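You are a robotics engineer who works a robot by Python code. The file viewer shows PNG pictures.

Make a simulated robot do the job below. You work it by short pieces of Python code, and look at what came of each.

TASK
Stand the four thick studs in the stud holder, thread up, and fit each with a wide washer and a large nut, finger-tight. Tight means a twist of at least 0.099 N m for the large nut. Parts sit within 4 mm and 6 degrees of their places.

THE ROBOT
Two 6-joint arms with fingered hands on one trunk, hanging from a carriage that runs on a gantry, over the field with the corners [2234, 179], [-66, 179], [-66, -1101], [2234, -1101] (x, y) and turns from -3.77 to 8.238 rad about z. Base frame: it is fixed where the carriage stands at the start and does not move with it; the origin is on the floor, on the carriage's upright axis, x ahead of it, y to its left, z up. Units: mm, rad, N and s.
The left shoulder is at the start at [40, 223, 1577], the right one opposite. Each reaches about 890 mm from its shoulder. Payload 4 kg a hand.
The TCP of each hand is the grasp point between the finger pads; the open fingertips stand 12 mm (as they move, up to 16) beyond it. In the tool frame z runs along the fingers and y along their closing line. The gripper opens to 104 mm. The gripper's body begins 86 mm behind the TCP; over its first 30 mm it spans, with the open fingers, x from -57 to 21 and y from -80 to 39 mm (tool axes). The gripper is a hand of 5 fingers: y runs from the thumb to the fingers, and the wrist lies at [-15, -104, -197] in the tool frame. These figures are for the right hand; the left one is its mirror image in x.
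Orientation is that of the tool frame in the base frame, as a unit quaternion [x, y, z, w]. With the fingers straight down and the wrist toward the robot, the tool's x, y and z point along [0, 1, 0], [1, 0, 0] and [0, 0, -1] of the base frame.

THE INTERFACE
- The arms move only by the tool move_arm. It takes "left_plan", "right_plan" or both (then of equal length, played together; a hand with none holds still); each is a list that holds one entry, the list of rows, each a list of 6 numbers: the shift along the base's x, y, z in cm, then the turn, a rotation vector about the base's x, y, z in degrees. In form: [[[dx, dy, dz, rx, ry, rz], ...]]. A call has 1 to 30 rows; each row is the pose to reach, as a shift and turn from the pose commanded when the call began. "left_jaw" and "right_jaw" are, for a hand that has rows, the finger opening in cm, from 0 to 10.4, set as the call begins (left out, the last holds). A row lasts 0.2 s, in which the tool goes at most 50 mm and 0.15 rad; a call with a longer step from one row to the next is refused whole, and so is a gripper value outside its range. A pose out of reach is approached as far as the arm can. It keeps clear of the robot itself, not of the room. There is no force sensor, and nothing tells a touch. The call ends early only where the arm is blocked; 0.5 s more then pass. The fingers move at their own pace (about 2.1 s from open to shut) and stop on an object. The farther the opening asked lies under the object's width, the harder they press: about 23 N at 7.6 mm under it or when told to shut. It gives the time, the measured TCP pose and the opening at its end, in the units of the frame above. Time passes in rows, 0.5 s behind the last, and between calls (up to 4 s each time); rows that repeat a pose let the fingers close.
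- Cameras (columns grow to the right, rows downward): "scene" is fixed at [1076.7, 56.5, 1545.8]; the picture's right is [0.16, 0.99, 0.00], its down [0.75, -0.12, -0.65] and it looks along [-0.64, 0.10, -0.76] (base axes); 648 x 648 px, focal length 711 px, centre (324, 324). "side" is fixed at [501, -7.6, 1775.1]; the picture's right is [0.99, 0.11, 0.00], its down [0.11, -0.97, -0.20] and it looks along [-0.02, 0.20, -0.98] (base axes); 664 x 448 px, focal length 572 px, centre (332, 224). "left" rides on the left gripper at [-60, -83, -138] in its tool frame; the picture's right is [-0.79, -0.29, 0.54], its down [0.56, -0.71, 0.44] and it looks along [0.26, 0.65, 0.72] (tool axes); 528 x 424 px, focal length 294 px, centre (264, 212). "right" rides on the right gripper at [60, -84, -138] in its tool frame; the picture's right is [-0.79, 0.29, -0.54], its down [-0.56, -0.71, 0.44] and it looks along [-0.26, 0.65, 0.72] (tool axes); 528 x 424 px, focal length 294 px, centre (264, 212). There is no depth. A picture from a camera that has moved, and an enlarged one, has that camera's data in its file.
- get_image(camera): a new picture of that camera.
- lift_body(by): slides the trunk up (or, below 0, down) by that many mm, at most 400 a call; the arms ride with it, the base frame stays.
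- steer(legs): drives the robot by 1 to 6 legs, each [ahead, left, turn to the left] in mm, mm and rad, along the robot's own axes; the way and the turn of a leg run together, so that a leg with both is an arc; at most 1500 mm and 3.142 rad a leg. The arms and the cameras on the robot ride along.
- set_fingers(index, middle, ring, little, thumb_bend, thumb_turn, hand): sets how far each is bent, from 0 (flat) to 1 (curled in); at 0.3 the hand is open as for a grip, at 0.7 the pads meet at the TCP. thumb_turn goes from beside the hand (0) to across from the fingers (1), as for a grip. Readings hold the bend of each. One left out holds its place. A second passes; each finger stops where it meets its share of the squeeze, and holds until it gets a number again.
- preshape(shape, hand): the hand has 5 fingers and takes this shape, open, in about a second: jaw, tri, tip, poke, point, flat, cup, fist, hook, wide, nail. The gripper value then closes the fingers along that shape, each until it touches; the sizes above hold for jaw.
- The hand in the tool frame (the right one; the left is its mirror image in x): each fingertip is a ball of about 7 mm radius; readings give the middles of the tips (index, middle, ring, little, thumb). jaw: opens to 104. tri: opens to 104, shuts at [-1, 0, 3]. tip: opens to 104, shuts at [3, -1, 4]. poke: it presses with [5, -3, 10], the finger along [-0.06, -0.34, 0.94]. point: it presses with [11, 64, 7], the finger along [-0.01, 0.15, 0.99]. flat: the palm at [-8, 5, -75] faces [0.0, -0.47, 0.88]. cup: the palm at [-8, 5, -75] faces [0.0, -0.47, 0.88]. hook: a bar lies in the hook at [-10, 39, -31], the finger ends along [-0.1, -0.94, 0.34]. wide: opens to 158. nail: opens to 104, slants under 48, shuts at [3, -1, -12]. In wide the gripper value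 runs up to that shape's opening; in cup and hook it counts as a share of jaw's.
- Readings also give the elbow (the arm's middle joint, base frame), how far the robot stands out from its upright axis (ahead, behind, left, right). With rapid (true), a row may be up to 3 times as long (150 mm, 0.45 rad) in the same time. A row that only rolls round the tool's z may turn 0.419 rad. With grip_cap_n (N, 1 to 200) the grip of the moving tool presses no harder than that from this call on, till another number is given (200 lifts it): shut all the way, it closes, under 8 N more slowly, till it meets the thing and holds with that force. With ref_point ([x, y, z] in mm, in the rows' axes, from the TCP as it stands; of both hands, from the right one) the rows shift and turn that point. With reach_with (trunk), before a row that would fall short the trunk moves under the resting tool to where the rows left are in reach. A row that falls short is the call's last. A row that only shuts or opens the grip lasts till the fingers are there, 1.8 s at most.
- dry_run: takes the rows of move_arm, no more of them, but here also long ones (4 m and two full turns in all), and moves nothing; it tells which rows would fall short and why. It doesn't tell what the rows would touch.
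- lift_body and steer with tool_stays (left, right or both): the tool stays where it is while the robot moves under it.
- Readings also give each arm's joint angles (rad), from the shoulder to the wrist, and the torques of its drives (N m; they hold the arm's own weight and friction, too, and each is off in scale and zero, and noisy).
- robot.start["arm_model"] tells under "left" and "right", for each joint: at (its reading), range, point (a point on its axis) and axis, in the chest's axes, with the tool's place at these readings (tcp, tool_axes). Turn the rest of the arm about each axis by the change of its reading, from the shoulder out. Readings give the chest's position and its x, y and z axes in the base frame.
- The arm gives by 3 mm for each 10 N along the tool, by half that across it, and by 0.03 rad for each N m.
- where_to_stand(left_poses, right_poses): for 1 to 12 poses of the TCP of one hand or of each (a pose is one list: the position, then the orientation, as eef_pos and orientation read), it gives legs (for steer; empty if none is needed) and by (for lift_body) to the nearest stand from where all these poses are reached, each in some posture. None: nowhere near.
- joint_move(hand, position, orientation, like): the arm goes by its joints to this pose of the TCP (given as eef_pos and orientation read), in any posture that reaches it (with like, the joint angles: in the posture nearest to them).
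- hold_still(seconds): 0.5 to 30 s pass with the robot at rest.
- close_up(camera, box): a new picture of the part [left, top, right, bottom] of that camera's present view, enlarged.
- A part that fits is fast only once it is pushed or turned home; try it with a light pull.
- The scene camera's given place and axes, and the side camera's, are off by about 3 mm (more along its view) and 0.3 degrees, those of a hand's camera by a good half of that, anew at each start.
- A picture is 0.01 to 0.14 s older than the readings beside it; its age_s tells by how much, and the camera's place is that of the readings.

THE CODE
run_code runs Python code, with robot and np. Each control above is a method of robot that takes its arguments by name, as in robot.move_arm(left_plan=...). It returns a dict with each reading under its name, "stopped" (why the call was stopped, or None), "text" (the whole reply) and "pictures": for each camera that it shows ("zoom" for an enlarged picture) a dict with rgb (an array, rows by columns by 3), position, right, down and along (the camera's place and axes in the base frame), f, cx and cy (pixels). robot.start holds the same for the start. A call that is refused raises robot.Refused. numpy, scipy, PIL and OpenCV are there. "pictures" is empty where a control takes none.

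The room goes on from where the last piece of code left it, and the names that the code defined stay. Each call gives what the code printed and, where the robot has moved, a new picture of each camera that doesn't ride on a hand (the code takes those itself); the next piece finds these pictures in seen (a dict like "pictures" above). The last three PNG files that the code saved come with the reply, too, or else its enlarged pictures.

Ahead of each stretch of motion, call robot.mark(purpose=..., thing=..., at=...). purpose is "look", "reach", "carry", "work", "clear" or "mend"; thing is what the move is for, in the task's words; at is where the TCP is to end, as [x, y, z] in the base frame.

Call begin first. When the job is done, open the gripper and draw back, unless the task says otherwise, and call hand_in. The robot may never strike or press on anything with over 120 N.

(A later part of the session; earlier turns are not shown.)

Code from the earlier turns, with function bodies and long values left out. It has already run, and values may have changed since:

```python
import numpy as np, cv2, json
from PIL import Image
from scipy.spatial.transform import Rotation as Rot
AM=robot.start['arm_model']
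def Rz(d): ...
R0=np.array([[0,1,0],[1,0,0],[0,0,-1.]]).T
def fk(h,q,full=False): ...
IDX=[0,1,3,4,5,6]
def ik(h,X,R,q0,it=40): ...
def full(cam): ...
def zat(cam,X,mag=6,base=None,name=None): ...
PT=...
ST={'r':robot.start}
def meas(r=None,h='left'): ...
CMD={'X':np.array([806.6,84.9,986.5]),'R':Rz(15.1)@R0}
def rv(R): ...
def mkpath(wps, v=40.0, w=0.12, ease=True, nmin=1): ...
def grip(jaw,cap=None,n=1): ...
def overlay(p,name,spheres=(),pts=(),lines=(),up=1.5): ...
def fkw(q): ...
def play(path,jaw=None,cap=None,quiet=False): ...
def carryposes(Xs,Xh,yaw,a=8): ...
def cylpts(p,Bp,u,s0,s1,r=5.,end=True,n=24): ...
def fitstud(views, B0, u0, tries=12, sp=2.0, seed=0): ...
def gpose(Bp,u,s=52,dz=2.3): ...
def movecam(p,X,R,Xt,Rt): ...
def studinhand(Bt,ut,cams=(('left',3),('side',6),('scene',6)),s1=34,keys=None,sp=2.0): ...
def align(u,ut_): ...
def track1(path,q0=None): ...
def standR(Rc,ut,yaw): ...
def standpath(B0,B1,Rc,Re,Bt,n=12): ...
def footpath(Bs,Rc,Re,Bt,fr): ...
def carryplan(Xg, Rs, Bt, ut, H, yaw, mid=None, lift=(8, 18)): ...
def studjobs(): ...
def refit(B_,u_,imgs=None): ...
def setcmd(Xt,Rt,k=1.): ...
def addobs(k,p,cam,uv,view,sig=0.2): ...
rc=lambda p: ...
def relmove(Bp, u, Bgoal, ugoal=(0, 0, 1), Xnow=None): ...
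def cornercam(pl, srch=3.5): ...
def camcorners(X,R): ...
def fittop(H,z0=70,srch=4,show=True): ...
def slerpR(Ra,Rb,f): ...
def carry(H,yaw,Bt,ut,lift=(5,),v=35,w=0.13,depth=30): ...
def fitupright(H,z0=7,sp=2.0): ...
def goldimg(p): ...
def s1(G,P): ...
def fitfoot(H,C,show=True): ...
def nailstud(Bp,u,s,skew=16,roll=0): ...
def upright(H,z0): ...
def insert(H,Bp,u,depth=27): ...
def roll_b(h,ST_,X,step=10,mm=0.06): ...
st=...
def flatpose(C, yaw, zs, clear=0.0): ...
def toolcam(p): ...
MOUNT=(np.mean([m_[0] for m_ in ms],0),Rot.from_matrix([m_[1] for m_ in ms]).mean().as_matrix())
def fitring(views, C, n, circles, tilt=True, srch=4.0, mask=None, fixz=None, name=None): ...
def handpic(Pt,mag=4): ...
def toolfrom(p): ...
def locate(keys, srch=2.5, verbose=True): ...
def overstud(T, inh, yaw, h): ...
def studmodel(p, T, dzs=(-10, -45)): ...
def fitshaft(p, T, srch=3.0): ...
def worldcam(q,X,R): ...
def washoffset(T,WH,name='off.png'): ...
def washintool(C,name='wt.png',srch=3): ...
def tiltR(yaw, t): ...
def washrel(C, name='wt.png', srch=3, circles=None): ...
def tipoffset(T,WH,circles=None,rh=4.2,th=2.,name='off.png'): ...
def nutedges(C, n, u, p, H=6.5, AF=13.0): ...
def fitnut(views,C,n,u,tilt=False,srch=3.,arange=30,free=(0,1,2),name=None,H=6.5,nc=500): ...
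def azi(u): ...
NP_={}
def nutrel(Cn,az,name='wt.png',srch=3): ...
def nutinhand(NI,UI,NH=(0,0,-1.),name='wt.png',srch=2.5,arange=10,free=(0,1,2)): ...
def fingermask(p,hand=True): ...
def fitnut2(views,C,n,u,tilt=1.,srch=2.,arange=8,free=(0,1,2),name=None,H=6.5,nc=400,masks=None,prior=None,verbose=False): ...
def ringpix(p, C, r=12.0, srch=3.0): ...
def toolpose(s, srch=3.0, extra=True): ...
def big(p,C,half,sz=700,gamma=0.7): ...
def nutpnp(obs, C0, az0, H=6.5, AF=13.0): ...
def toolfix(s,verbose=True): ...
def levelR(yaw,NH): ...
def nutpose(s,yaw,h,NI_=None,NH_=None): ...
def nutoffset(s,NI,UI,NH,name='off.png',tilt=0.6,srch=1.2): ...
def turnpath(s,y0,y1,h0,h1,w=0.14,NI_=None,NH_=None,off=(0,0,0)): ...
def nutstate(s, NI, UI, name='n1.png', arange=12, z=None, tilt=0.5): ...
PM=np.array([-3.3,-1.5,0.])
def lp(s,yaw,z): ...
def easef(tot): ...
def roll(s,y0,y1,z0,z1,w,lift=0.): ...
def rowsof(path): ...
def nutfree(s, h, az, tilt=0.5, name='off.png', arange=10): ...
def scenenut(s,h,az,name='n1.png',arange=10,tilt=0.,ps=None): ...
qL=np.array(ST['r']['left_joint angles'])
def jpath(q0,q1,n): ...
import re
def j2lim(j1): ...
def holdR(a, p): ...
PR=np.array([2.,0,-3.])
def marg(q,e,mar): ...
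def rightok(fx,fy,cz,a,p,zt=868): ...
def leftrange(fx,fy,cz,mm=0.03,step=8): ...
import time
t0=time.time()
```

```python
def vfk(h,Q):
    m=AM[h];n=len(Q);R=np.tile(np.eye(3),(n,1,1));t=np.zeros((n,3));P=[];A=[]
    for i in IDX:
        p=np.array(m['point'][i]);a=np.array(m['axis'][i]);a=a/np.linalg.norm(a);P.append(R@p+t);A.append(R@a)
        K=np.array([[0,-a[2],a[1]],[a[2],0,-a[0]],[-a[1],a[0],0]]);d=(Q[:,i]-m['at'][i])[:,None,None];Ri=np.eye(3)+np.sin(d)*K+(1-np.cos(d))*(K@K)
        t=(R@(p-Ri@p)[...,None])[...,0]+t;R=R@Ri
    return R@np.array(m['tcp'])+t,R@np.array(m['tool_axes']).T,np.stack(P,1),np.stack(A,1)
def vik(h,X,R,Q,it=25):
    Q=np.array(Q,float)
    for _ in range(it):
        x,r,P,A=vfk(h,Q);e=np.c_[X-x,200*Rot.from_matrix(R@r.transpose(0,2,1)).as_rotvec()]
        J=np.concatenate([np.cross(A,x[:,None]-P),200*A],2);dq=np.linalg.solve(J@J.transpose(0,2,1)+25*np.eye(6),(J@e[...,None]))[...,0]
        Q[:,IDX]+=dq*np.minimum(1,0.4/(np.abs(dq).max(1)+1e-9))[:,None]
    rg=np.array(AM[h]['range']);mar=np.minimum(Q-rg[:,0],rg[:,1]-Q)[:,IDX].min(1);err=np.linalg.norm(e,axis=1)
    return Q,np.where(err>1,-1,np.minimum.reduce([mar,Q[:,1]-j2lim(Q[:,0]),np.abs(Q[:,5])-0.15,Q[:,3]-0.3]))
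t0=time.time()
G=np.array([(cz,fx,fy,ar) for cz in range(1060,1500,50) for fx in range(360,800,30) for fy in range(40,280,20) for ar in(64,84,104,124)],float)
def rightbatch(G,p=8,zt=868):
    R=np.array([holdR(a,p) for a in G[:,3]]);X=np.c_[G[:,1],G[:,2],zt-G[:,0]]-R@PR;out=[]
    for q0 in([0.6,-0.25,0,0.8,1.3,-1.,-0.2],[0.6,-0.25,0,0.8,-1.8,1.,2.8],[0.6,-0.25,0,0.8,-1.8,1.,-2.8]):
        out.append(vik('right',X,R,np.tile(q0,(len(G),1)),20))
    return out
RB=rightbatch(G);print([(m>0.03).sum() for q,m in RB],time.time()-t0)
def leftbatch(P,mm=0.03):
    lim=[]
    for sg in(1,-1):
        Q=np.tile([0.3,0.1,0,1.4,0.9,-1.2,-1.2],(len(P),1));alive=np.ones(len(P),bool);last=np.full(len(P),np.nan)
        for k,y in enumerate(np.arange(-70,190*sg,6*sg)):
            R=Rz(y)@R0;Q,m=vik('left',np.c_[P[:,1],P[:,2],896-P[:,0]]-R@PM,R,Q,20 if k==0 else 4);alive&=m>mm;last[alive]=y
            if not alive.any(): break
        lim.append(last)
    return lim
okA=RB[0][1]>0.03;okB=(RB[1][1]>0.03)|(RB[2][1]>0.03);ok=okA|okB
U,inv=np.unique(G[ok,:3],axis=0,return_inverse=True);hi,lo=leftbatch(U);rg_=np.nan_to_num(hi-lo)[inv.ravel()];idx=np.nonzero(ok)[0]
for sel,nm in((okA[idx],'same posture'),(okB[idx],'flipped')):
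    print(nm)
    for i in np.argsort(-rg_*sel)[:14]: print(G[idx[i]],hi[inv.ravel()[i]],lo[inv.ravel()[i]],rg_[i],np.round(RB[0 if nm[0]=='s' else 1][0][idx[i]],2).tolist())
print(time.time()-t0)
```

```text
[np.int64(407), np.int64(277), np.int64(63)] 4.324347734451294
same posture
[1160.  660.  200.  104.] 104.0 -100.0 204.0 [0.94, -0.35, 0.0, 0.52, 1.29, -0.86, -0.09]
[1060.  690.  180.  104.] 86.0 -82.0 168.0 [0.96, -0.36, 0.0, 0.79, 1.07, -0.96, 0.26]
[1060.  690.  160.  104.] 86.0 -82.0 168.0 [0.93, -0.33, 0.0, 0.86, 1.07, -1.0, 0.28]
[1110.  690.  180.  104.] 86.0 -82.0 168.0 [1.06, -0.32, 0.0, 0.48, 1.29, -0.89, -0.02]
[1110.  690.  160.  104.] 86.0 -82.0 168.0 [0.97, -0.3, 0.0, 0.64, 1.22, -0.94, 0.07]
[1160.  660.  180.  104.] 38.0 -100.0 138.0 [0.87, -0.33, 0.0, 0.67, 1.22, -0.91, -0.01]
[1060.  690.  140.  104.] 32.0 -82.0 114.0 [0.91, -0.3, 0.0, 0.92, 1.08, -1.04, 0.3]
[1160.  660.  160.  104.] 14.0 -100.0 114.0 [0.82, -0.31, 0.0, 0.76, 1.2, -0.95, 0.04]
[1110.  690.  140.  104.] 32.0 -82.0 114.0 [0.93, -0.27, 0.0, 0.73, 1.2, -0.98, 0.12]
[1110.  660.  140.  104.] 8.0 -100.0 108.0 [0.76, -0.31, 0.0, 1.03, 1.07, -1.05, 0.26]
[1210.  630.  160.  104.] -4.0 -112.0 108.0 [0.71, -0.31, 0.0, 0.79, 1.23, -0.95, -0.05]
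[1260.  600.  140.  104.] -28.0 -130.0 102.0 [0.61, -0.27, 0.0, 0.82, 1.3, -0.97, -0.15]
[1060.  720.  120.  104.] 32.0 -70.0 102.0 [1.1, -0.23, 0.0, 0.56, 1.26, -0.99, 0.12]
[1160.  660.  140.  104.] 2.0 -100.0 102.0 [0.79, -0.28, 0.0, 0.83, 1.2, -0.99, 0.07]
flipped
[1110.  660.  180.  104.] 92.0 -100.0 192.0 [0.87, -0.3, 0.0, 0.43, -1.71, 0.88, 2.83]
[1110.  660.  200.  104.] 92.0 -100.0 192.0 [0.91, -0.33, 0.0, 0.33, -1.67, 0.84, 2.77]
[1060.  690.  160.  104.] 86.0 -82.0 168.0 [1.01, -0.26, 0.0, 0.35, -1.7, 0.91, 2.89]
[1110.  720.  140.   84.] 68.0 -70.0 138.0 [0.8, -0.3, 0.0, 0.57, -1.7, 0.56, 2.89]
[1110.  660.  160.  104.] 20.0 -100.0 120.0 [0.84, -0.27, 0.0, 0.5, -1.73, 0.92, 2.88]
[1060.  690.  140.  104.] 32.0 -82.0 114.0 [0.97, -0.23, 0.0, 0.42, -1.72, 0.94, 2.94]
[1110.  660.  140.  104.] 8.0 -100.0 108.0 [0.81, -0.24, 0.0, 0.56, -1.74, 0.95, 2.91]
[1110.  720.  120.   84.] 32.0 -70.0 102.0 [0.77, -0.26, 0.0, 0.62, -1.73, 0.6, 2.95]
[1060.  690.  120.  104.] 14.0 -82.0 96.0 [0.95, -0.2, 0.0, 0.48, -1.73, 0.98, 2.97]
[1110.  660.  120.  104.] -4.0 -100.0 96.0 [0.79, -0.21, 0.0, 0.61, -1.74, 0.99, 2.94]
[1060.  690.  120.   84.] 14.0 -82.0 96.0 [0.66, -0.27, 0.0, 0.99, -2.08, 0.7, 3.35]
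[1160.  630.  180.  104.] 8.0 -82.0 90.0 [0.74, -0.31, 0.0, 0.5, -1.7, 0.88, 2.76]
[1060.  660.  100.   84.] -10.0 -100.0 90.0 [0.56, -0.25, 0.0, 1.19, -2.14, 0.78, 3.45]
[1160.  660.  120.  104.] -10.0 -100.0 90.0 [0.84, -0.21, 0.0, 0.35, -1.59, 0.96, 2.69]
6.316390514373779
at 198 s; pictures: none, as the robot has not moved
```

```python
qR=np.array(ST['r']['right_joint angles']);XR,RR=meas(h='right')
def fkwr(q):
    x,r=fk('right',q);Rc=Rz(np.degrees(st[2]));return Rc@x+[st[0],st[1],st[3]],Rc@r
def rowsfrom(path,X0,R0_):
    out=[];pv=np.zeros(3)
    for x,R in path:
        v=rv(R@R0_.T);a=np.linalg.norm(v)
        if a>1e-6:
            v2=v*(1-2*np.pi/a)
            if np.linalg.norm(v2-pv)<np.linalg.norm(v-pv): v=v2
        pv=v;out.append([float(b) for b in np.r_[(x-X0)/10,np.degrees(v)]])
    return out
R=holdR(104,0);q,e,mar=ik('right',np.array([60,20,-560.]),R,[-0.4,0,0,1.2,1.5,-1.3,-0.3],80);print(q,e,mar)
path=[fkwr(a) for a in jpath(qR,q,10)];X1,R1=path[-1];zs=np.arange(15,300,15)
path+=[(X1+[0,0,z],R1) for z in zs]
t=robot.dry_run(right_plan=[rowsfrom(path,XR,RR)])['text'].split('\n')[0];print(t[:330])
m=re.search(r'\(row (\d+): ',t)
if m and int(m.group(1))>10: print('TCP under the chest by',560-zs[int(m.group(1))-11])
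```

```text
[-0.65 -0.02  0.    1.43  1.85 -1.29 -0.84] 0.018343971728502523 [0.5  0.38 1.08 1.02 0.72 2.16]
right hand would fall short: row 1, 2, 3, 4, 5, 6, 7, 8, 9, 10, 11, 12, 13, 14, 15, 16, 17, 18, 19, 20, 21, 22, 23, 24, 25, 26, 27, 28, 29 (row 1: the arm would meet the robot's body; short by 74.0 mm and 0.157 rad; the last pose is in reach with the trunk moved by 50.0 mm; with reach_with the robot looks for a place from which
at 198 s; pictures: scene, side
```

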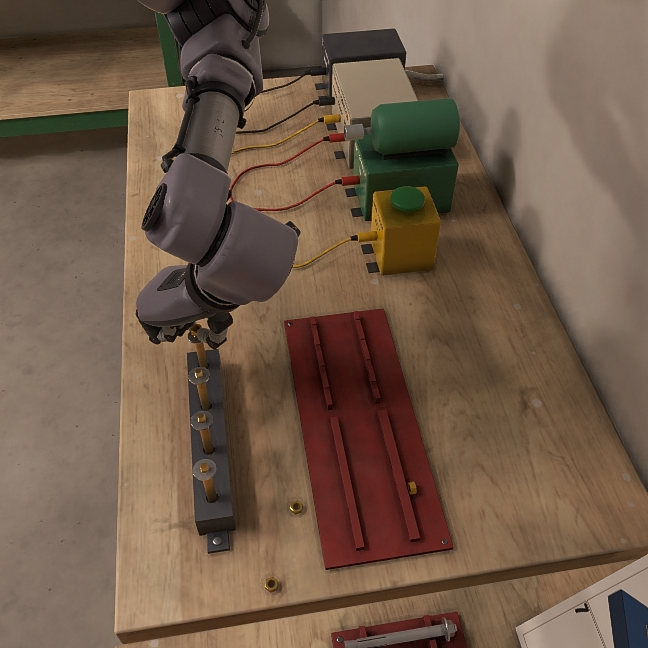

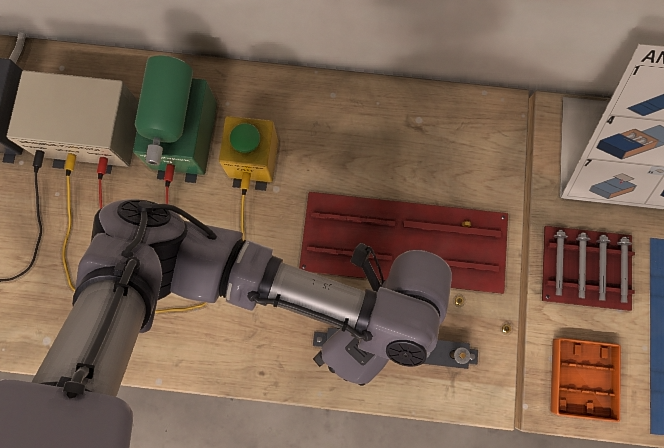

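```python
qa=qR+np.array([0,0.3,0,0,0,0,0])
for tx in(60,0):
    q,e,mar=ik('right',np.array([tx,-20,-600.]),R,[-0.4,0,0,1.2,1.5,-1.3,-0.3],80)
    path=[fkwr(a) for a in jpath(qR,qa,2)+jpath(qa,q,8)];X1,R1=path[-1];zs=np.arange(20,390,20)
    path+=[(X1+[0,0,z],R1) for z in zs]
    t=robot.dry_run(right_plan=[rowsfrom(path,XR,RR)])['text'].split('\n')[0];print(q,t[:260])
    m=re.search(r'\(row (\d+): ',t)
    if m and int(m.group(1))>10: print('TCP under the chest by',600-zs[int(m.group(1))-11])
```

```text
[-0.52  0.07  0.    1.15  1.96 -1.36 -0.97] right hand would fall short: row 25, 26, 27, 28, 29 (row 25: joint 1 at its end (1 is at the shoulder); short by 20.0 mm and 0.0 rad; the last pose is in reach with the trunk moved by 100.0 mm; with reach_with the robot looks for a place from which the rows ar
TCP under the chest by 300
[-0.59  0.07  0.    1.1   1.99 -1.41 -1.09] right hand would fall short: row 21, 22, 23, 24, 25, 26, 27, 28, 29 (row 21: joint 1 at its end (1 is at the shoulder); short by 8.0 mm and 0.0 rad; no clear posture reaches the last pose from here; it does with the tool turned by [0.0, 0.0, 0.524] rad about t
TCP under the chest by 380
at 198 s; pictures: scene, side
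```

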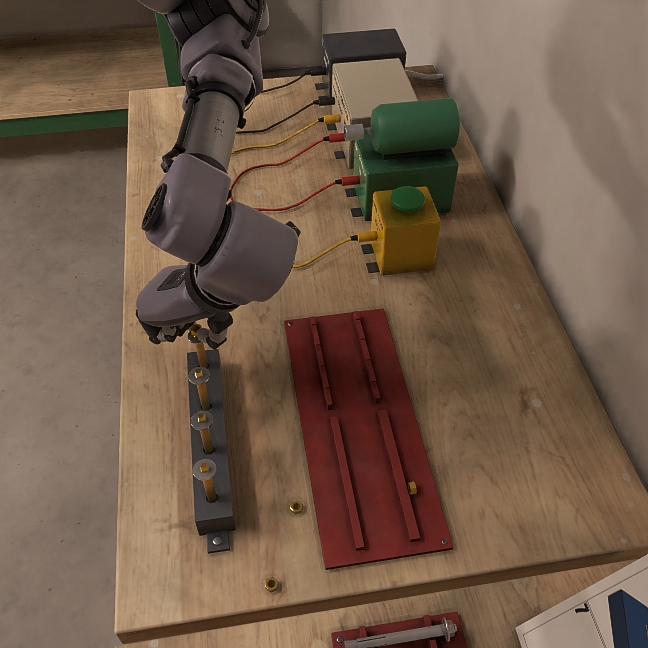

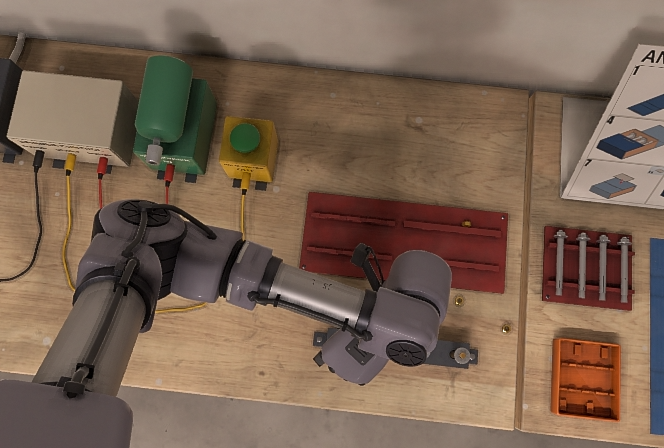

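```python
def search(sx,amax=106,p=6,zt=870,thetas=(0,4,8,12,16,20),mm=0.025,top=8):
    G=np.array([(cz,fx,fy,amax-th,th) for cz in range(1120,1380,20) for fx in range(520,720,10) for fy in range(100,230,10) for th in thetas if sx-(fx*np.cos(np.radians(th))-fy*np.sin(np.radians(th)))>=-60],float)
    R=np.array([holdR(a,p) for a in G[:,3]]);X=np.c_[G[:,1],G[:,2],zt-G[:,0]]-R@PR
    Q,m=vik('right',X,R,np.tile([0.6,-0.25,0,0.8,1.3,-1.,-0.2],(len(G),1)),20);ok=m>mm
    G=G[ok];Q=Q[ok];U,inv=np.unique(G[:,:3],axis=0,return_inverse=True);inv=inv.ravel();hi,lo=leftbatch(U,mm);rg=np.nan_to_num(hi-lo)[inv]
    for i in np.argsort(-rg)[:top]: print(G[i],hi[inv[i]],lo[inv[i]],rg[i],np.round(Q[i],2).tolist())
for sx in(519,579,639): print(sx);search(sx)
```

```text
519
[1240.  670.  190.   86.   20.] 92.0 -88.0 180.0 [0.85, -0.34, 0.0, 0.39, 1.67, -0.55, -0.49]
[1320.  570.  190.   98.    8.] -10.0 -136.0 126.0 [0.7, -0.31, 0.0, 0.38, 1.66, -0.8, -0.62]
[1260.  640.  200.   90.   16.] 26.0 -100.0 126.0 [0.81, -0.34, 0.0, 0.38, 1.66, -0.62, -0.53]
[1260.  630.  200.   94.   12.] 14.0 -106.0 120.0 [0.82, -0.34, 0.0, 0.38, 1.61, -0.69, -0.49]
[1360.  540.  150.   98.    8.] -34.0 -154.0 120.0 [0.55, -0.25, 0.0, 0.53, 1.64, -0.87, -0.61]
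[1300.  610.  190.   90.   16.] 2.0 -112.0 114.0 [0.73, -0.32, 0.0, 0.39, 1.74, -0.67, -0.64]
[1300.  600.  190.   94.   12.] -4.0 -118.0 114.0 [0.74, -0.31, 0.0, 0.38, 1.68, -0.73, -0.6]
[1300.  580.  160.  102.    4.] -22.0 -136.0 114.0 [0.63, -0.28, 0.0, 0.61, 1.47, -0.9, -0.38]
579
[1200.  640.  210.  102.    4.] 116.0 -106.0 222.0 [0.89, -0.36, 0.0, 0.46, 1.41, -0.81, -0.24]
[1200.  650.  220.   98.    8.] 110.0 -100.0 210.0 [0.93, -0.37, 0.0, 0.37, 1.48, -0.71, -0.31]
[1180.  670.  180.   98.    8.] 98.0 -94.0 192.0 [0.85, -0.33, 0.0, 0.62, 1.31, -0.79, -0.08]
[1220.  660.  190.   94.   12.] 98.0 -94.0 192.0 [0.85, -0.33, 0.0, 0.48, 1.47, -0.69, -0.3]
[1200.  660.  190.   98.    8.] 98.0 -94.0 192.0 [0.88, -0.33, 0.0, 0.49, 1.41, -0.77, -0.22]
[1180.  670.  190.   98.    8.] 98.0 -88.0 186.0 [0.89, -0.34, 0.0, 0.54, 1.35, -0.77, -0.14]
[1180.  670.  200.   98.    8.] 98.0 -88.0 186.0 [0.98, -0.34, 0.0, 0.37, 1.47, -0.74, -0.26]
[1240.  660.  190.   90.   16.] 98.0 -88.0 186.0 [0.86, -0.33, 0.0, 0.38, 1.62, -0.63, -0.45]
639
[1200.  640.  210.  102.    4.] 116.0 -106.0 222.0 [0.89, -0.36, 0.0, 0.46, 1.41, -0.81, -0.24]
[1160.  650.  190.  106.    0.] 104.0 -106.0 210.0 [0.88, -0.34, 0.0, 0.63, 1.28, -0.93, -0.04]
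[1160.  650.  200.  106.    0.] 104.0 -106.0 210.0 [0.92, -0.35, 0.0, 0.55, 1.31, -0.9, -0.09]
[1180.  640.  210.  106.    0.] 104.0 -106.0 210.0 [0.98, -0.35, 0.0, 0.37, 1.43, -0.87, -0.24]
[1200.  650.  220.   98.    8.] 110.0 -100.0 210.0 [0.93, -0.37, 0.0, 0.37, 1.48, -0.71, -0.31]
[1140.  660.  210.  106.    0.] 110.0 -100.0 210.0 [1.05, -0.35, 0.0, 0.37, 1.39, -0.87, -0.16]
[1160.  660.  210.  102.    4.] 104.0 -100.0 204.0 [0.92, -0.37, 0.0, 0.54, 1.31, -0.81, -0.09]
[1160.  660.  180.  106.    0.] 104.0 -100.0 204.0 [1.0, -0.3, 0.0, 0.42, 1.41, -0.92, -0.17]
at 198 s; pictures: none, as the robot has not moved
```

```python
IB=np.array([-7.4,18.5,0.])
def ballpose(x,y,z,yaw):
    R=Rz(yaw)@R0;X=np.array([x,y,0.])-R@IB;X[2]=z;return X,R
yD=-8
X0=CMD['X'].copy();Rc=CMD['R'].copy()
Xs,Rs=ballpose(712,203,810.4,yD)
path=mkpath([(X0+[0,0,26],Rc),((560,50,925),Rz(-95)@R0),(Xs+[-25,-25,50],Rz(-22)@R0),(Xs+[0,-1,22],Rz(-9)@R0),(Xs+[0,0,8],Rs)],v=42,w=0.145)
p2=[ballpose(712,209,810.4,yD),ballpose(712,222,813.8,yD),flatpose([712,229,0],-11,805.5,-2),flatpose([712,236,0],-11,805.5,-2)]
m,Q=track1(path+p2);print(len(path),m,Q[-5:])
print(robot.dry_run(left_plan=[rowsof(path+p2)])['text'][:400])
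```

```text
17 0.2524823547637274 [[-0.06  0.73  0.    1.13  1.26 -0.65 -0.75]
 [-0.01  0.72  0.    1.05  1.3  -0.66 -0.83]
 [ 0.02  0.74  0.    1.    1.35 -0.67 -0.88]
 [ 0.2   0.69  0.    0.76  1.39 -0.74 -1.12]
 [ 0.25  0.7   0.    0.68  1.42 -0.76 -1.18]]
every row is in reach
left fingertips at the last pose, as now bent (base frame): [[720.0, 231.0, 813.0], [713.0, 249.0, 859.0], [715.0, 266.0, 866.0], [715.0, 283.0, 871.0], [700.0, 242.0, 813.0]]
at 198 s; pictures: scene, side
```

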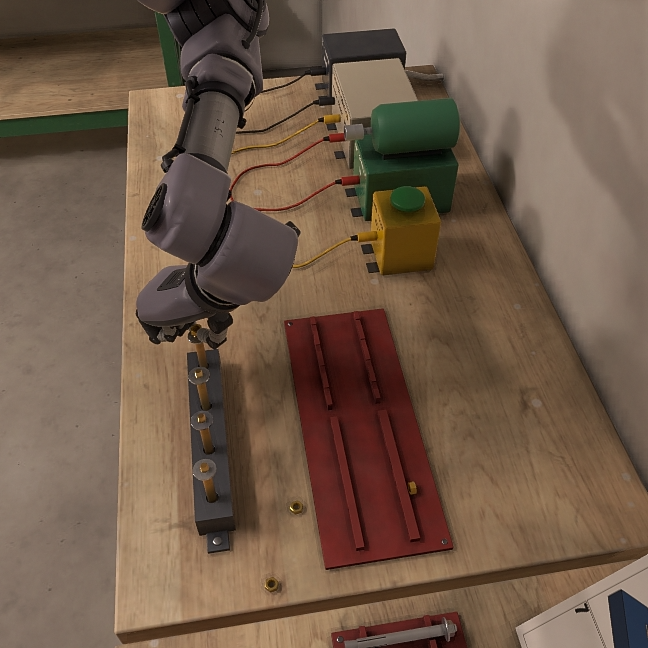

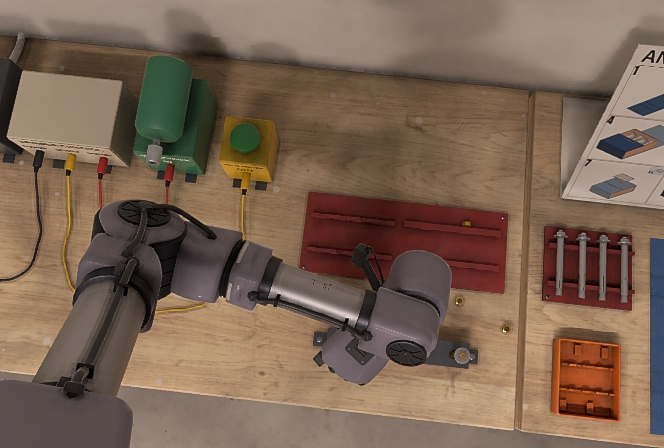

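```python
robot.mark(purpose='clear',thing='large nut',at=[float(a) for a in X0+[0,0,26]])
r=grip(24)
robot.mark(purpose='reach',thing='large nut standing on edge',at=[float(a) for a in Xs])
r=play(path)
```

```text
t 199.5 pos [521.6  -5.9 895.7] err [ 0.7  0.1 -0.2] rot err [0.18, 0.18, 0.05] w 24.4 J [-0.34, 0.665, 0.0, 1.937, 1.215, -1.791, -1.95] chest z 1431.3
t 203.4 pos [693.9 212.3 820.4] err [-0.81 -0.6   2.  ] rot err [-0.15, 0.17, 0.3] w 24.4 J [-0.065, 0.733, 0.0, 1.143, 1.241, -0.648, -0.716] chest z 1431.4
at 203 s; pictures: scene, side
```

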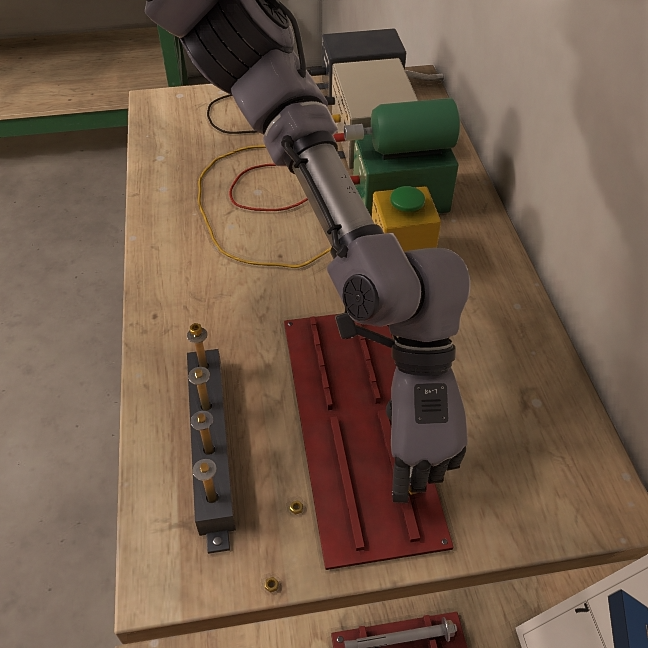

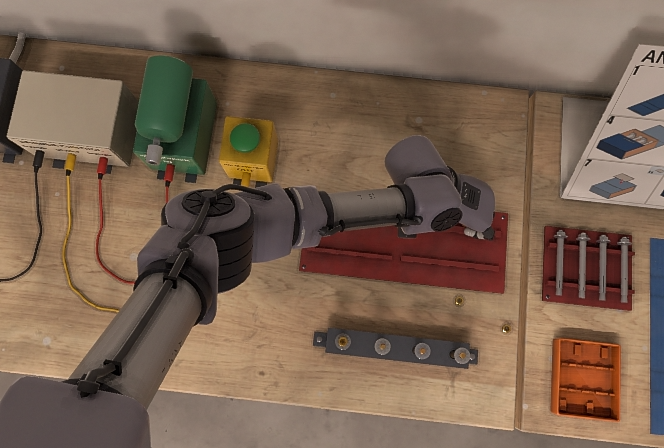

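```python
Xp,Rp=toolfrom(full('left'));print(Xp-CMD['X'],ST['r']['left_fingertips'])
ph=handpic([0,15,-5],3);pw=worldcam(ph,Xp,Rp)
overlay(pw,'hp.png',spheres=[(Xp+Rp@[-7.4,18.5,-11.8],7)],pts=list(nutedges(NP_['D'][0],NP_['D'][1],np.array([0,0,1.]),pw)[0]))
zat('side',[712,212,815],6,name='d_D')
scenenut('t1',12.7,92,tilt=0.3)
```

```text
[-1.15 -1.46  1.25] [[-7.7, 17.4, -11.6], [10.1, -3.9, -47.0], [25.2, -6.6, -55.3], [41.9, -10.3, -62.2], [0.2, -19.3, -13.2]]
scene: height 12.97 miss 0.40 axis [-0.    0.02  1.  ] az 96.0 sc 0.64 0.60 washer off [-0.01  0.69]
at 203 s; pictures: hp.png, d_D.png, n1.png
```

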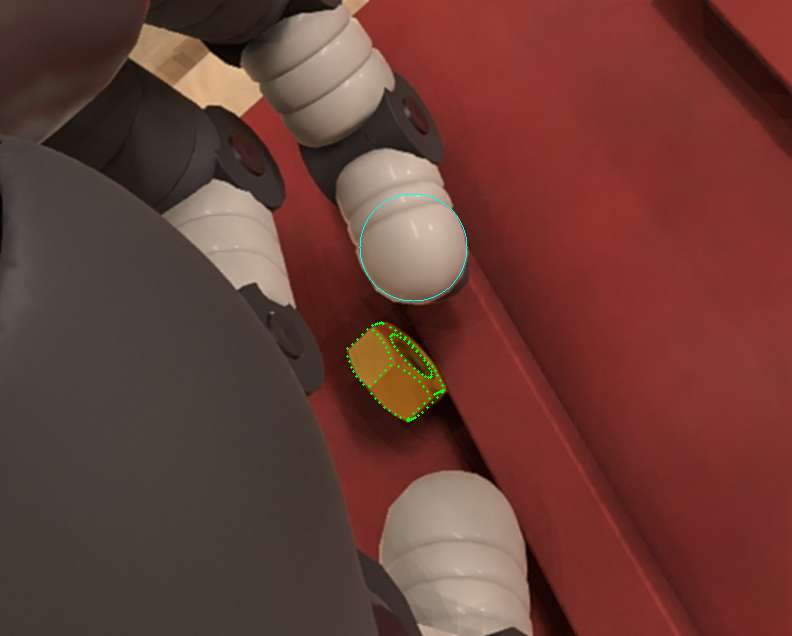

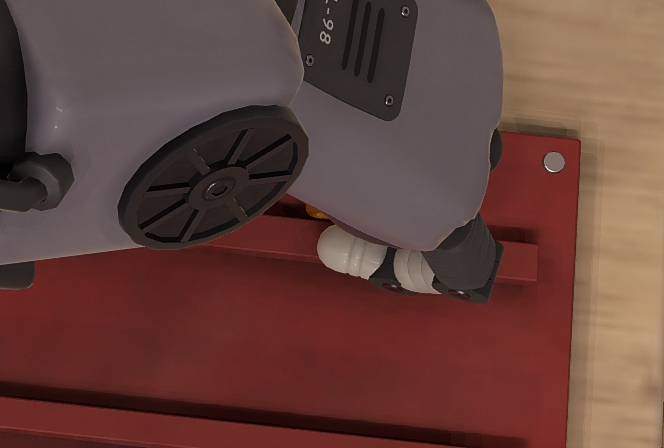

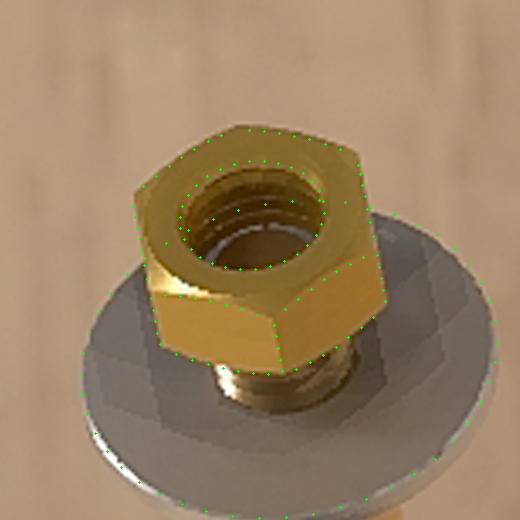

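```python
robot.mark(purpose='work',thing='large nut standing on edge',at=[float(a) for a in ballpose(713,226,820,yD)[0]])
path=[ballpose(713,y,z,yD) for y,z in((203.5,814),(204.5,810.2),(207.5,809.4),(210.5,809.8),(213.5,811.2),(216.5,812),(219.5,812.6),(222.5,813.2),(225,816),(226,821))]
r=play(path)
```

```text
t 205.7 pos [695.6 236.4 821.8] err [-0.11  0.5   0.8 ] rot err [-0.06, 0.25, 0.3] w 24.4 J [0.01, 0.754, 0.0, 1.019, 1.337, -0.681, -0.85] chest z 1431.3
at 206 s; pictures: scene, side
```

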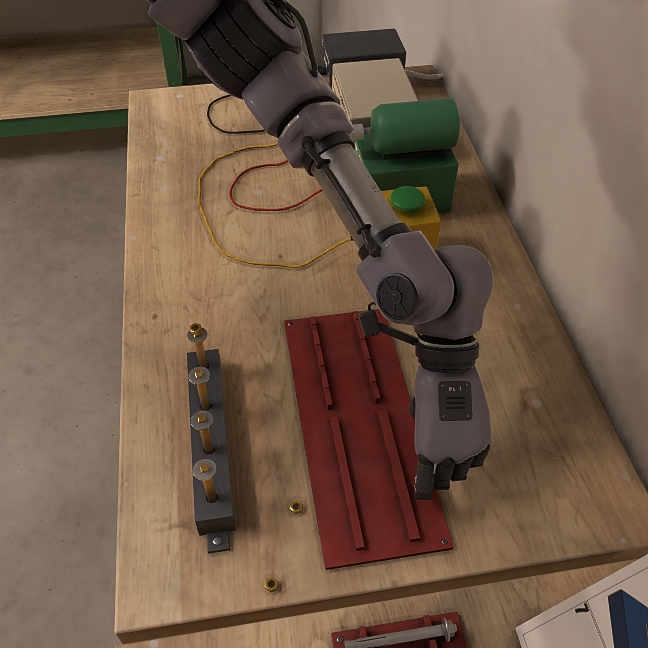

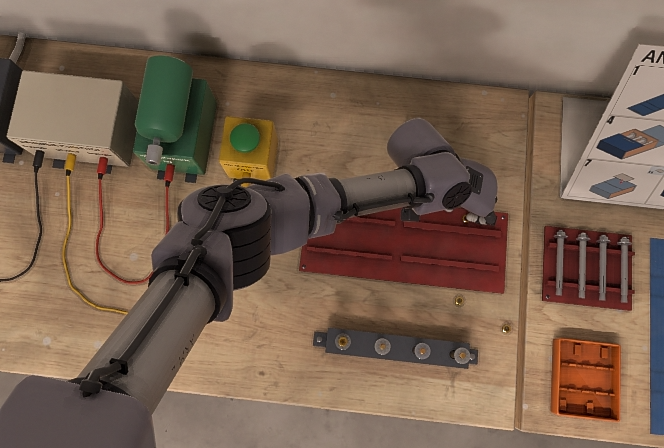

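```python
Image.fromarray(full('left')['rgb']).save('f_left.png')
ph=handpic([0,15,5],3);Image.fromarray(ph['rgb']).save('hp.png')
zat('side',[712,229,812],6,name='d_D')
```

```text
at 206 s; pictures: f_left.png, hp.png, d_D.png
```

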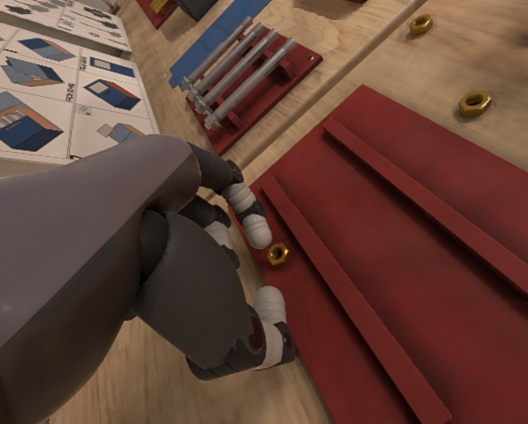

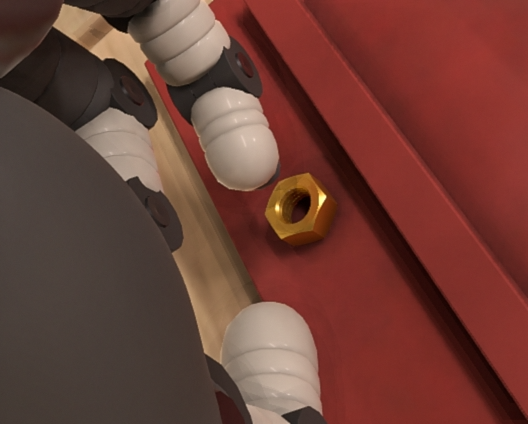

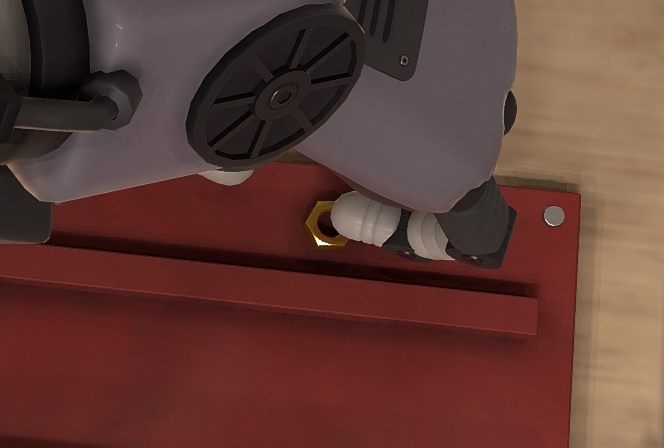

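```python
Xp,Rp=toolfrom(full('left'));pw=worldcam(handpic(Rp.T@(np.array([711,230,810.])-Xp),6),Xp,Rp)
c,nn,uu,sc,_=fitnut2([pw],[711,230,812.2],[0,0,1],[np.cos(np.radians(-25)),np.sin(np.radians(-25)),0],tilt=0,srch=4,arange=15,free=(0,1),nc=800,name='n1.png')
print(c,azi(uu),sc,Xp-CMD['X'])
Dn=c;azD=azi(uu)
```

```text
[710.41 229.32 812.2 ] -26.030927713726253 0.8111705835323473 [-0.24  0.96 -0.14]
at 206 s; pictures: n1.png
```

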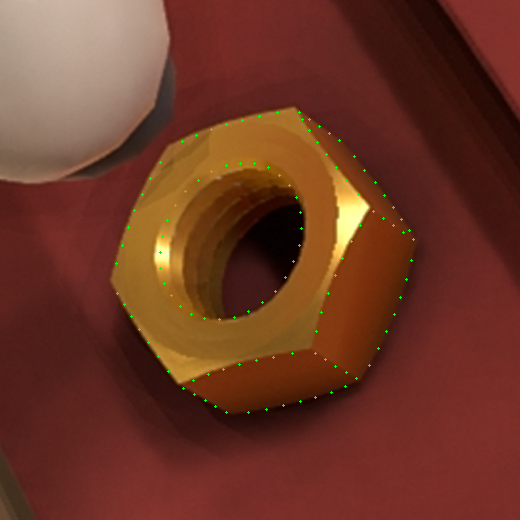

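```python
Xg,Rg=flatpose(Dn,azD+15,805.6)
robot.mark(purpose='reach',thing='large nut',at=[float(a) for a in Xg])
Xg=Xg+[0.2,-0.3,0]
r=play([(CMD['X']*0.6+0.4*(Xg+[0,0,17]),Rz(-9)@R0),(Xg+[-2,0,15.5],Rz(-10.5)@R0),(Xg+[0,0,10],Rg),(Xg+[0,0,3],Rg),(Xg+[0,0,-2.4],Rg)])
```

```text
t 207.1 pos [713.3 234.3 802.4] err [1.51 1.84 1.9 ] rot err [-0.07, 0.09, 0.16] w 24.8 J [0.195, 0.695, 0.0, 0.77, 1.386, -0.742, -1.101] chest z 1431.4
at 207 s; pictures: scene, side
```

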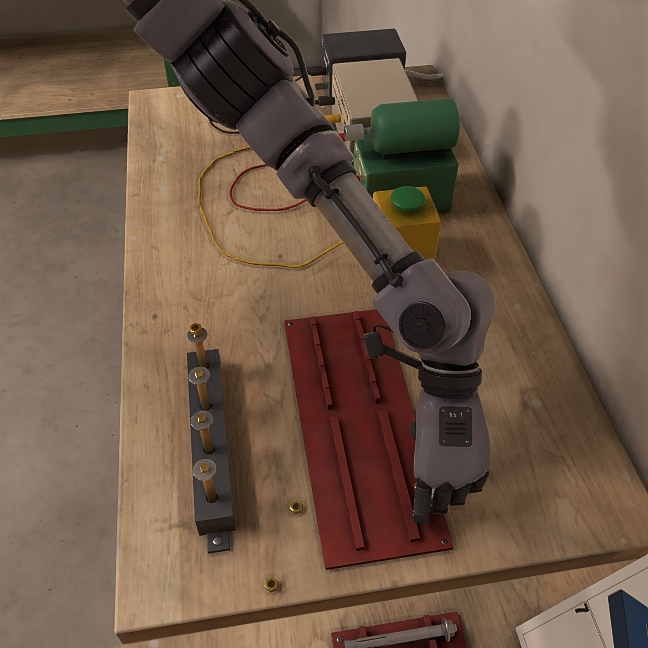

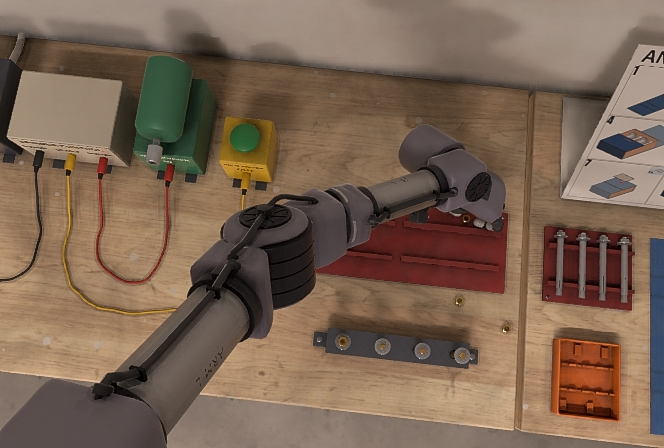

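```python
dn,X,R=nutrel(Dn,azD)
```

```text
nut minus nails [-2.02 -1.6   7.81] tool [ -5.56  -2.19 -10.51] az -25.9 sc 0.81 arm err [1.29 1.88 1.19]
at 207 s; pictures: wt.png
```

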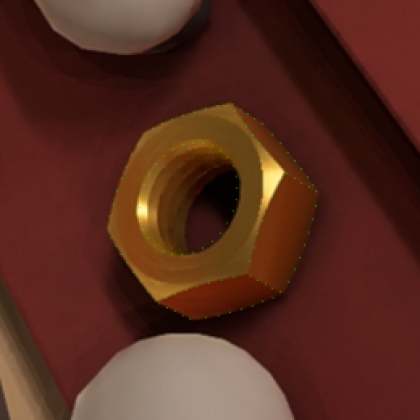

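```python
X0=CMD['X'].copy()
r=play([(X0+[-1.2,-1.8,1.0],Rg),(X0+[-1.2,-1.8,-0.2],Rg)])
dn,X,R=nutrel(Dn,azD)
```

```text
t 207.8 pos [712.5 233.  803. ] err [1.91 2.34 2.7 ] rot err [0.0, 0.0, 0.64] w 25.1 J [0.182, 0.695, 0.0, 0.789, 1.381, -0.733, -1.082] chest z 1431.4
nut minus nails [-0.45 -0.95  6.6 ] tool [-4.62 -0.77 -9.3 ] az -26.1 sc 0.77 arm err [1.75 2.9  2.59]
at 208 s; pictures: scene, side, wt.png
```

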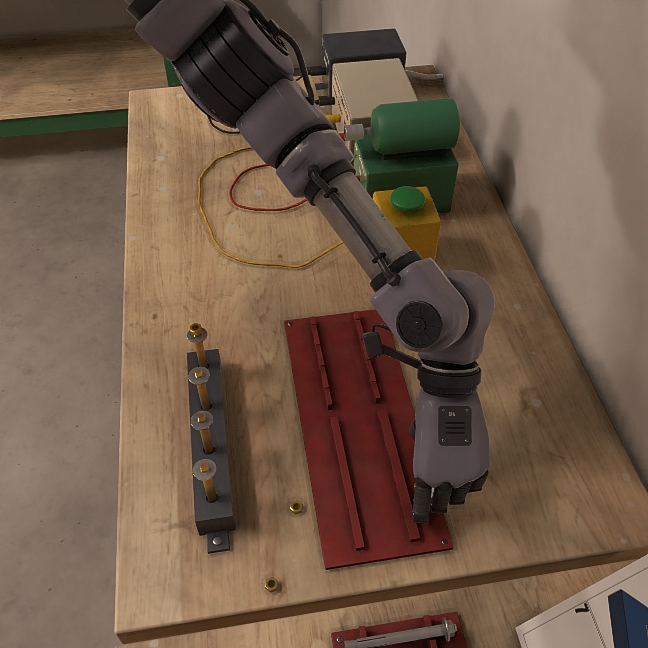

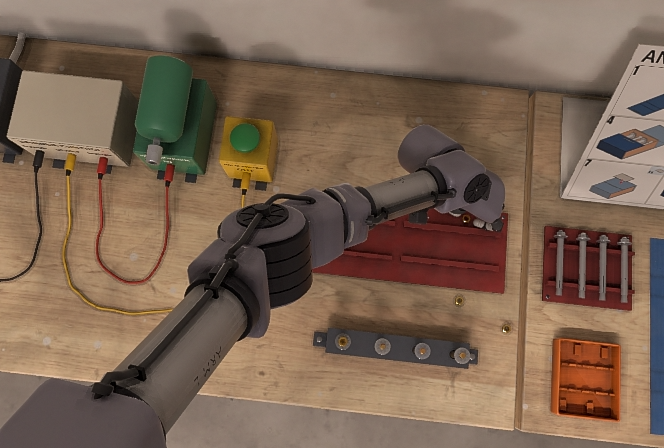

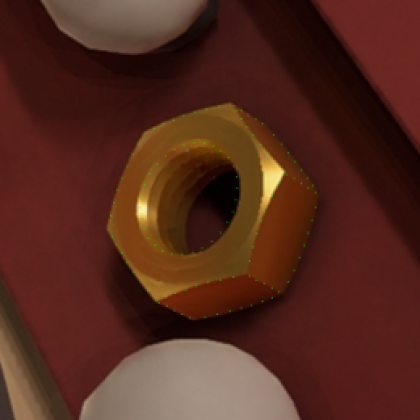

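```python
Xp,Rp=toolfrom(full('left'));print(Xp)
ph=handpic([-8,22,-12],4);pw=worldcam(ph,Xp,Rp);Image.fromarray(ph['rgb']).save('hp.png')
pd=zat('side',[735,220,815],6,name='d_D');ps=zat('scene',[745,220,815],6,name='s_D')
```

```text
[712.34 233.56 802.89]
at 208 s; pictures: hp.png, d_D.png, s_D.png
```

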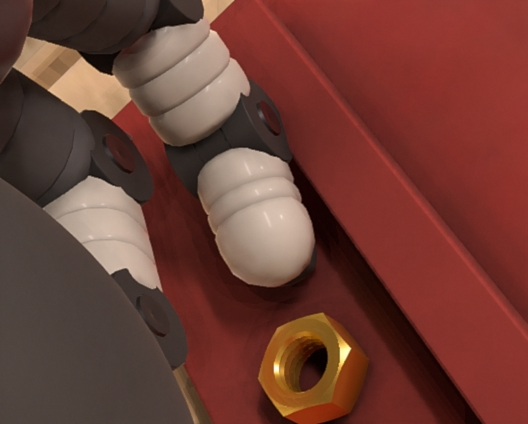

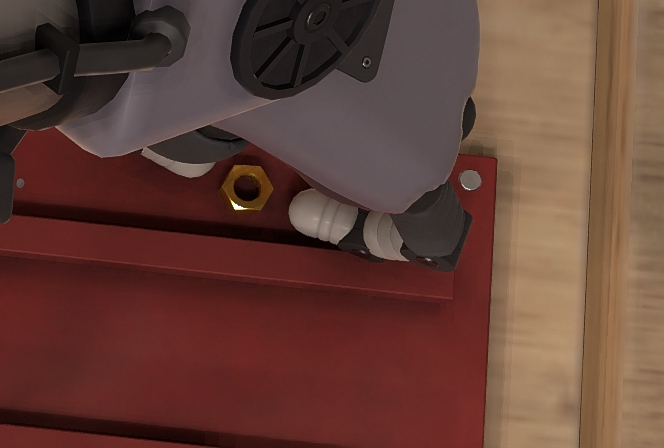

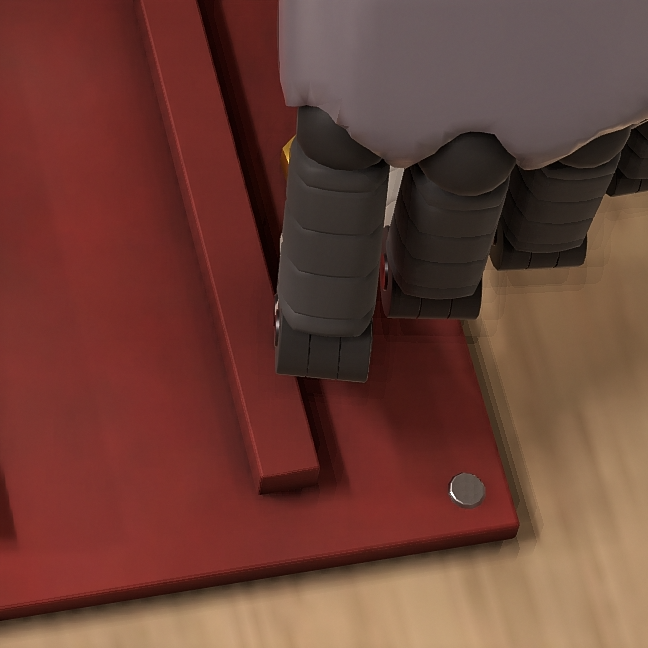

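```python
r=play([(CMD['X']+[0.3,0.6,0],Rg)],jaw=0,cap=5)
r=grip(None) if r['left_gripper_width']>12 else r
robot.mark(purpose='carry',thing='large nut',at=[float(a) for a in PT['t2']+[-4,0,-3]])
r=play([(CMD['X']+[0,0,8],CMD['R']),(CMD['X']+[0,0,16],CMD['R'])])
ph=handpic([-4,-2,-8],6)
c,nn,uu,sc,_=fitnut2([ph],[-3.6,-2.2,-9.5],[0,0,-1],Rz(15)@np.array([0,1.,0]),tilt=1.2,free=(0,1),name='n1.png',verbose=True)
```

```text
t 209.3 pos [712.7 232.9 801.2] err [1.81 1.64 0.9 ] rot err [-0.07, 0.09, 0.57] w 8.4 J [0.188, 0.693, 0.0, 0.78, 1.379, -0.737, -1.089] chest z 1431.4
t 210.2 pos [710.9 229.1 816. ] err [ 0.01 -2.16 -0.3 ] rot err [0.03, 0.32, 0.32] w 8.0 J [0.106, 0.719, 0.0, 0.922, 1.34, -0.735, -0.965] chest z 1431.3
0.596 [-4.88, -4.0, -9.5] [0.084, -0.215, -0.973] 100.9
0.596 [-4.89, -4.02, -9.5] [0.08, -0.217, -0.973] 100.7
0.595 [-4.9, -4.03, -9.5] [0.087, -0.219, -0.972] 100.9
0.594 [-4.89, -3.98, -9.5] [0.074, -0.202, -0.977] 100.5
0.388 [-5.08, -3.54, -9.5] [-0.026, -0.008, -1.0] 113.5
0.375 [-5.43, -2.2, -9.5] [-0.036, 0.215, -0.976] 104.0
at 210 s; pictures: scene, side, n1.png
```

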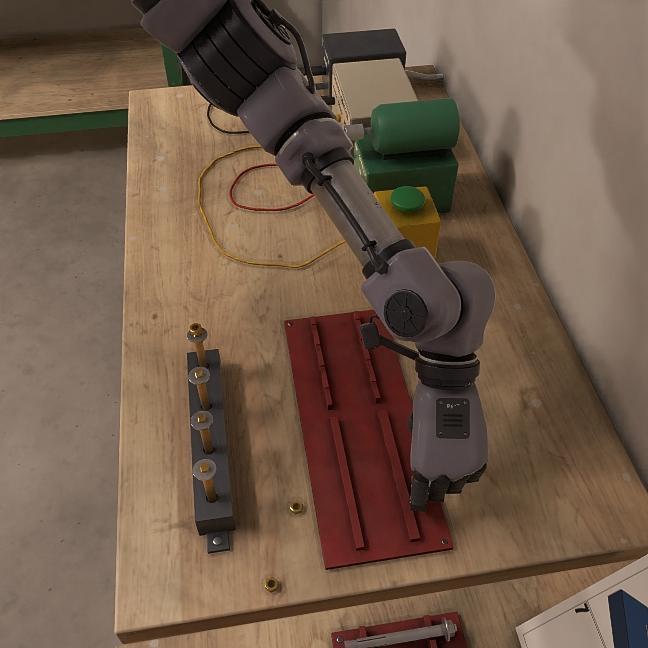

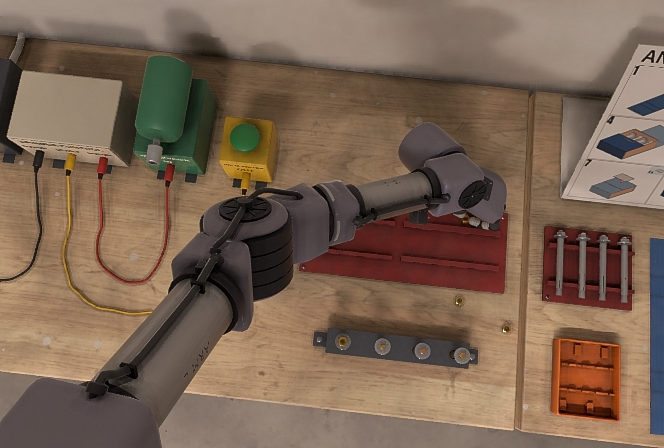

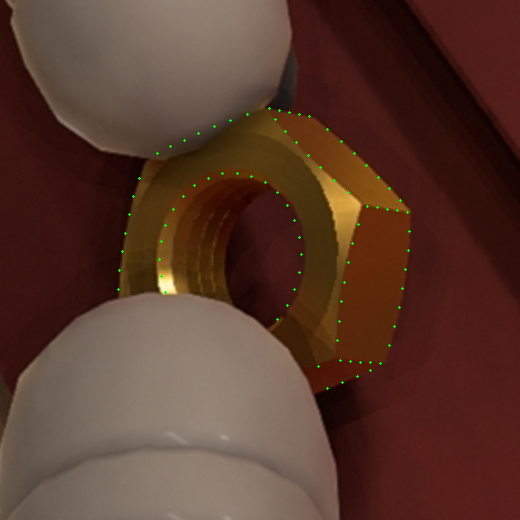

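```python
def onray(c,z): return MOUNT[0]+(c-MOUNT[0])*(z-MOUNT[0][2])/(c[2]-MOUNT[0][2])
NI=onray(c,-7.6);NH=np.array([0.07,-0.205,-0.976]);NH/=np.linalg.norm(NH);UI=uu.copy();print(NI)
def carrynut(s,via,yaw=112,h=11.):
    Xh,Rh=nutpose(s,yaw,h)
    wps=[(np.array(x,float),slerpR(Rz(y)@R0,levelR(y,NH),f)) for x,y,f in via]+[(Xh+[0,1,8],levelR(yaw-5,NH)),(Xh,Rh)]
    path=mkpath(wps,v=42,w=0.14);t=robot.dry_run(left_plan=[rowsof(path)])['text'];print(len(path),track1(path)[0],t[:200])
    if t.startswith('every row'): return play(path)
```

```text
[-4.04 -2.84 -7.6 ]
at 210 s; pictures: none, as the robot has not moved
```

```python
r=carrynut('t2',[((695,205,855),5,0.1),((610,60,925),70,0.6)])
```

```text
17 0.09750399809713839 every row is in reach
left fingertips at the last pose, as now bent (base frame): [[578.0, 10.0, 918.0], [566.0, 2.0, 964.0], [551.0, -6.0, 972.0], [537.0, -12.0, 980.0], [580.0, -14.0, 924.0]]
t 214.0 pos [574.2  -3.4 907.6] err [-0.78 -0.06 -1.44] rot err [-0.17, -0.33, 0.43] w 6.6 J [-0.262, 0.103, 0.0, 1.951, -0.293, -1.908, 1.881] chest z 1431.4
at 214 s; pictures: scene, side
```

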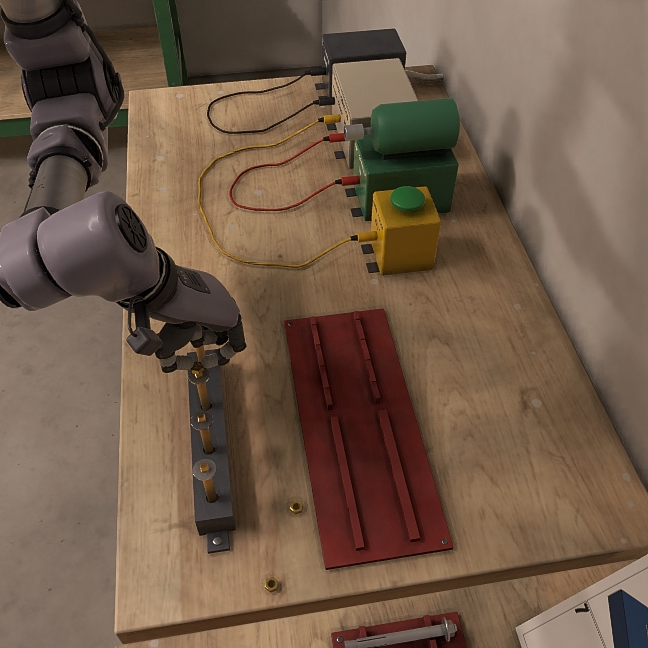

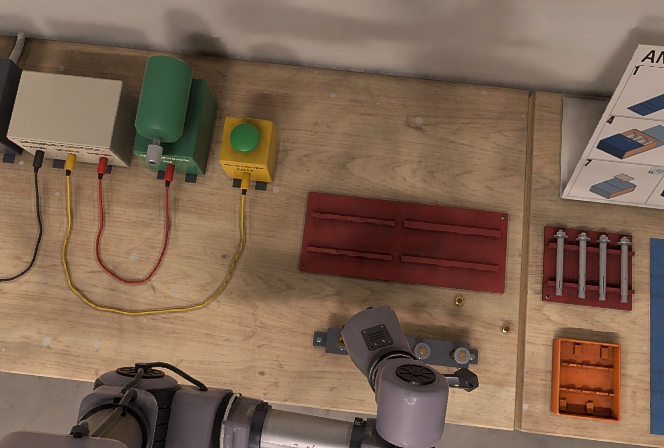

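```python
W,n,u,Xn,Rn=nutoffset('t2',NI,UI,NH)
```

```text
tool [575.3   -2.71 907.65] picture [575.99  -3.16 907.26] reading [574.2  -3.4 907.6] cost 0.4 [('t2', 0.68), ('t3', 0.93)]
hand [ 0.91 -0.14  9.64] [-0.05  0.01  1.  ] 100.6 0.55 | scene [ 0.39 -0.39  9.64] [-0.07  0.04  1.  ] 104.1 0.55 | both [ 1.67 -0.3  11.13] [0.1, 0.1] tool [-4.87 -4.56 -8.82]
at 214 s; pictures: off.png
```

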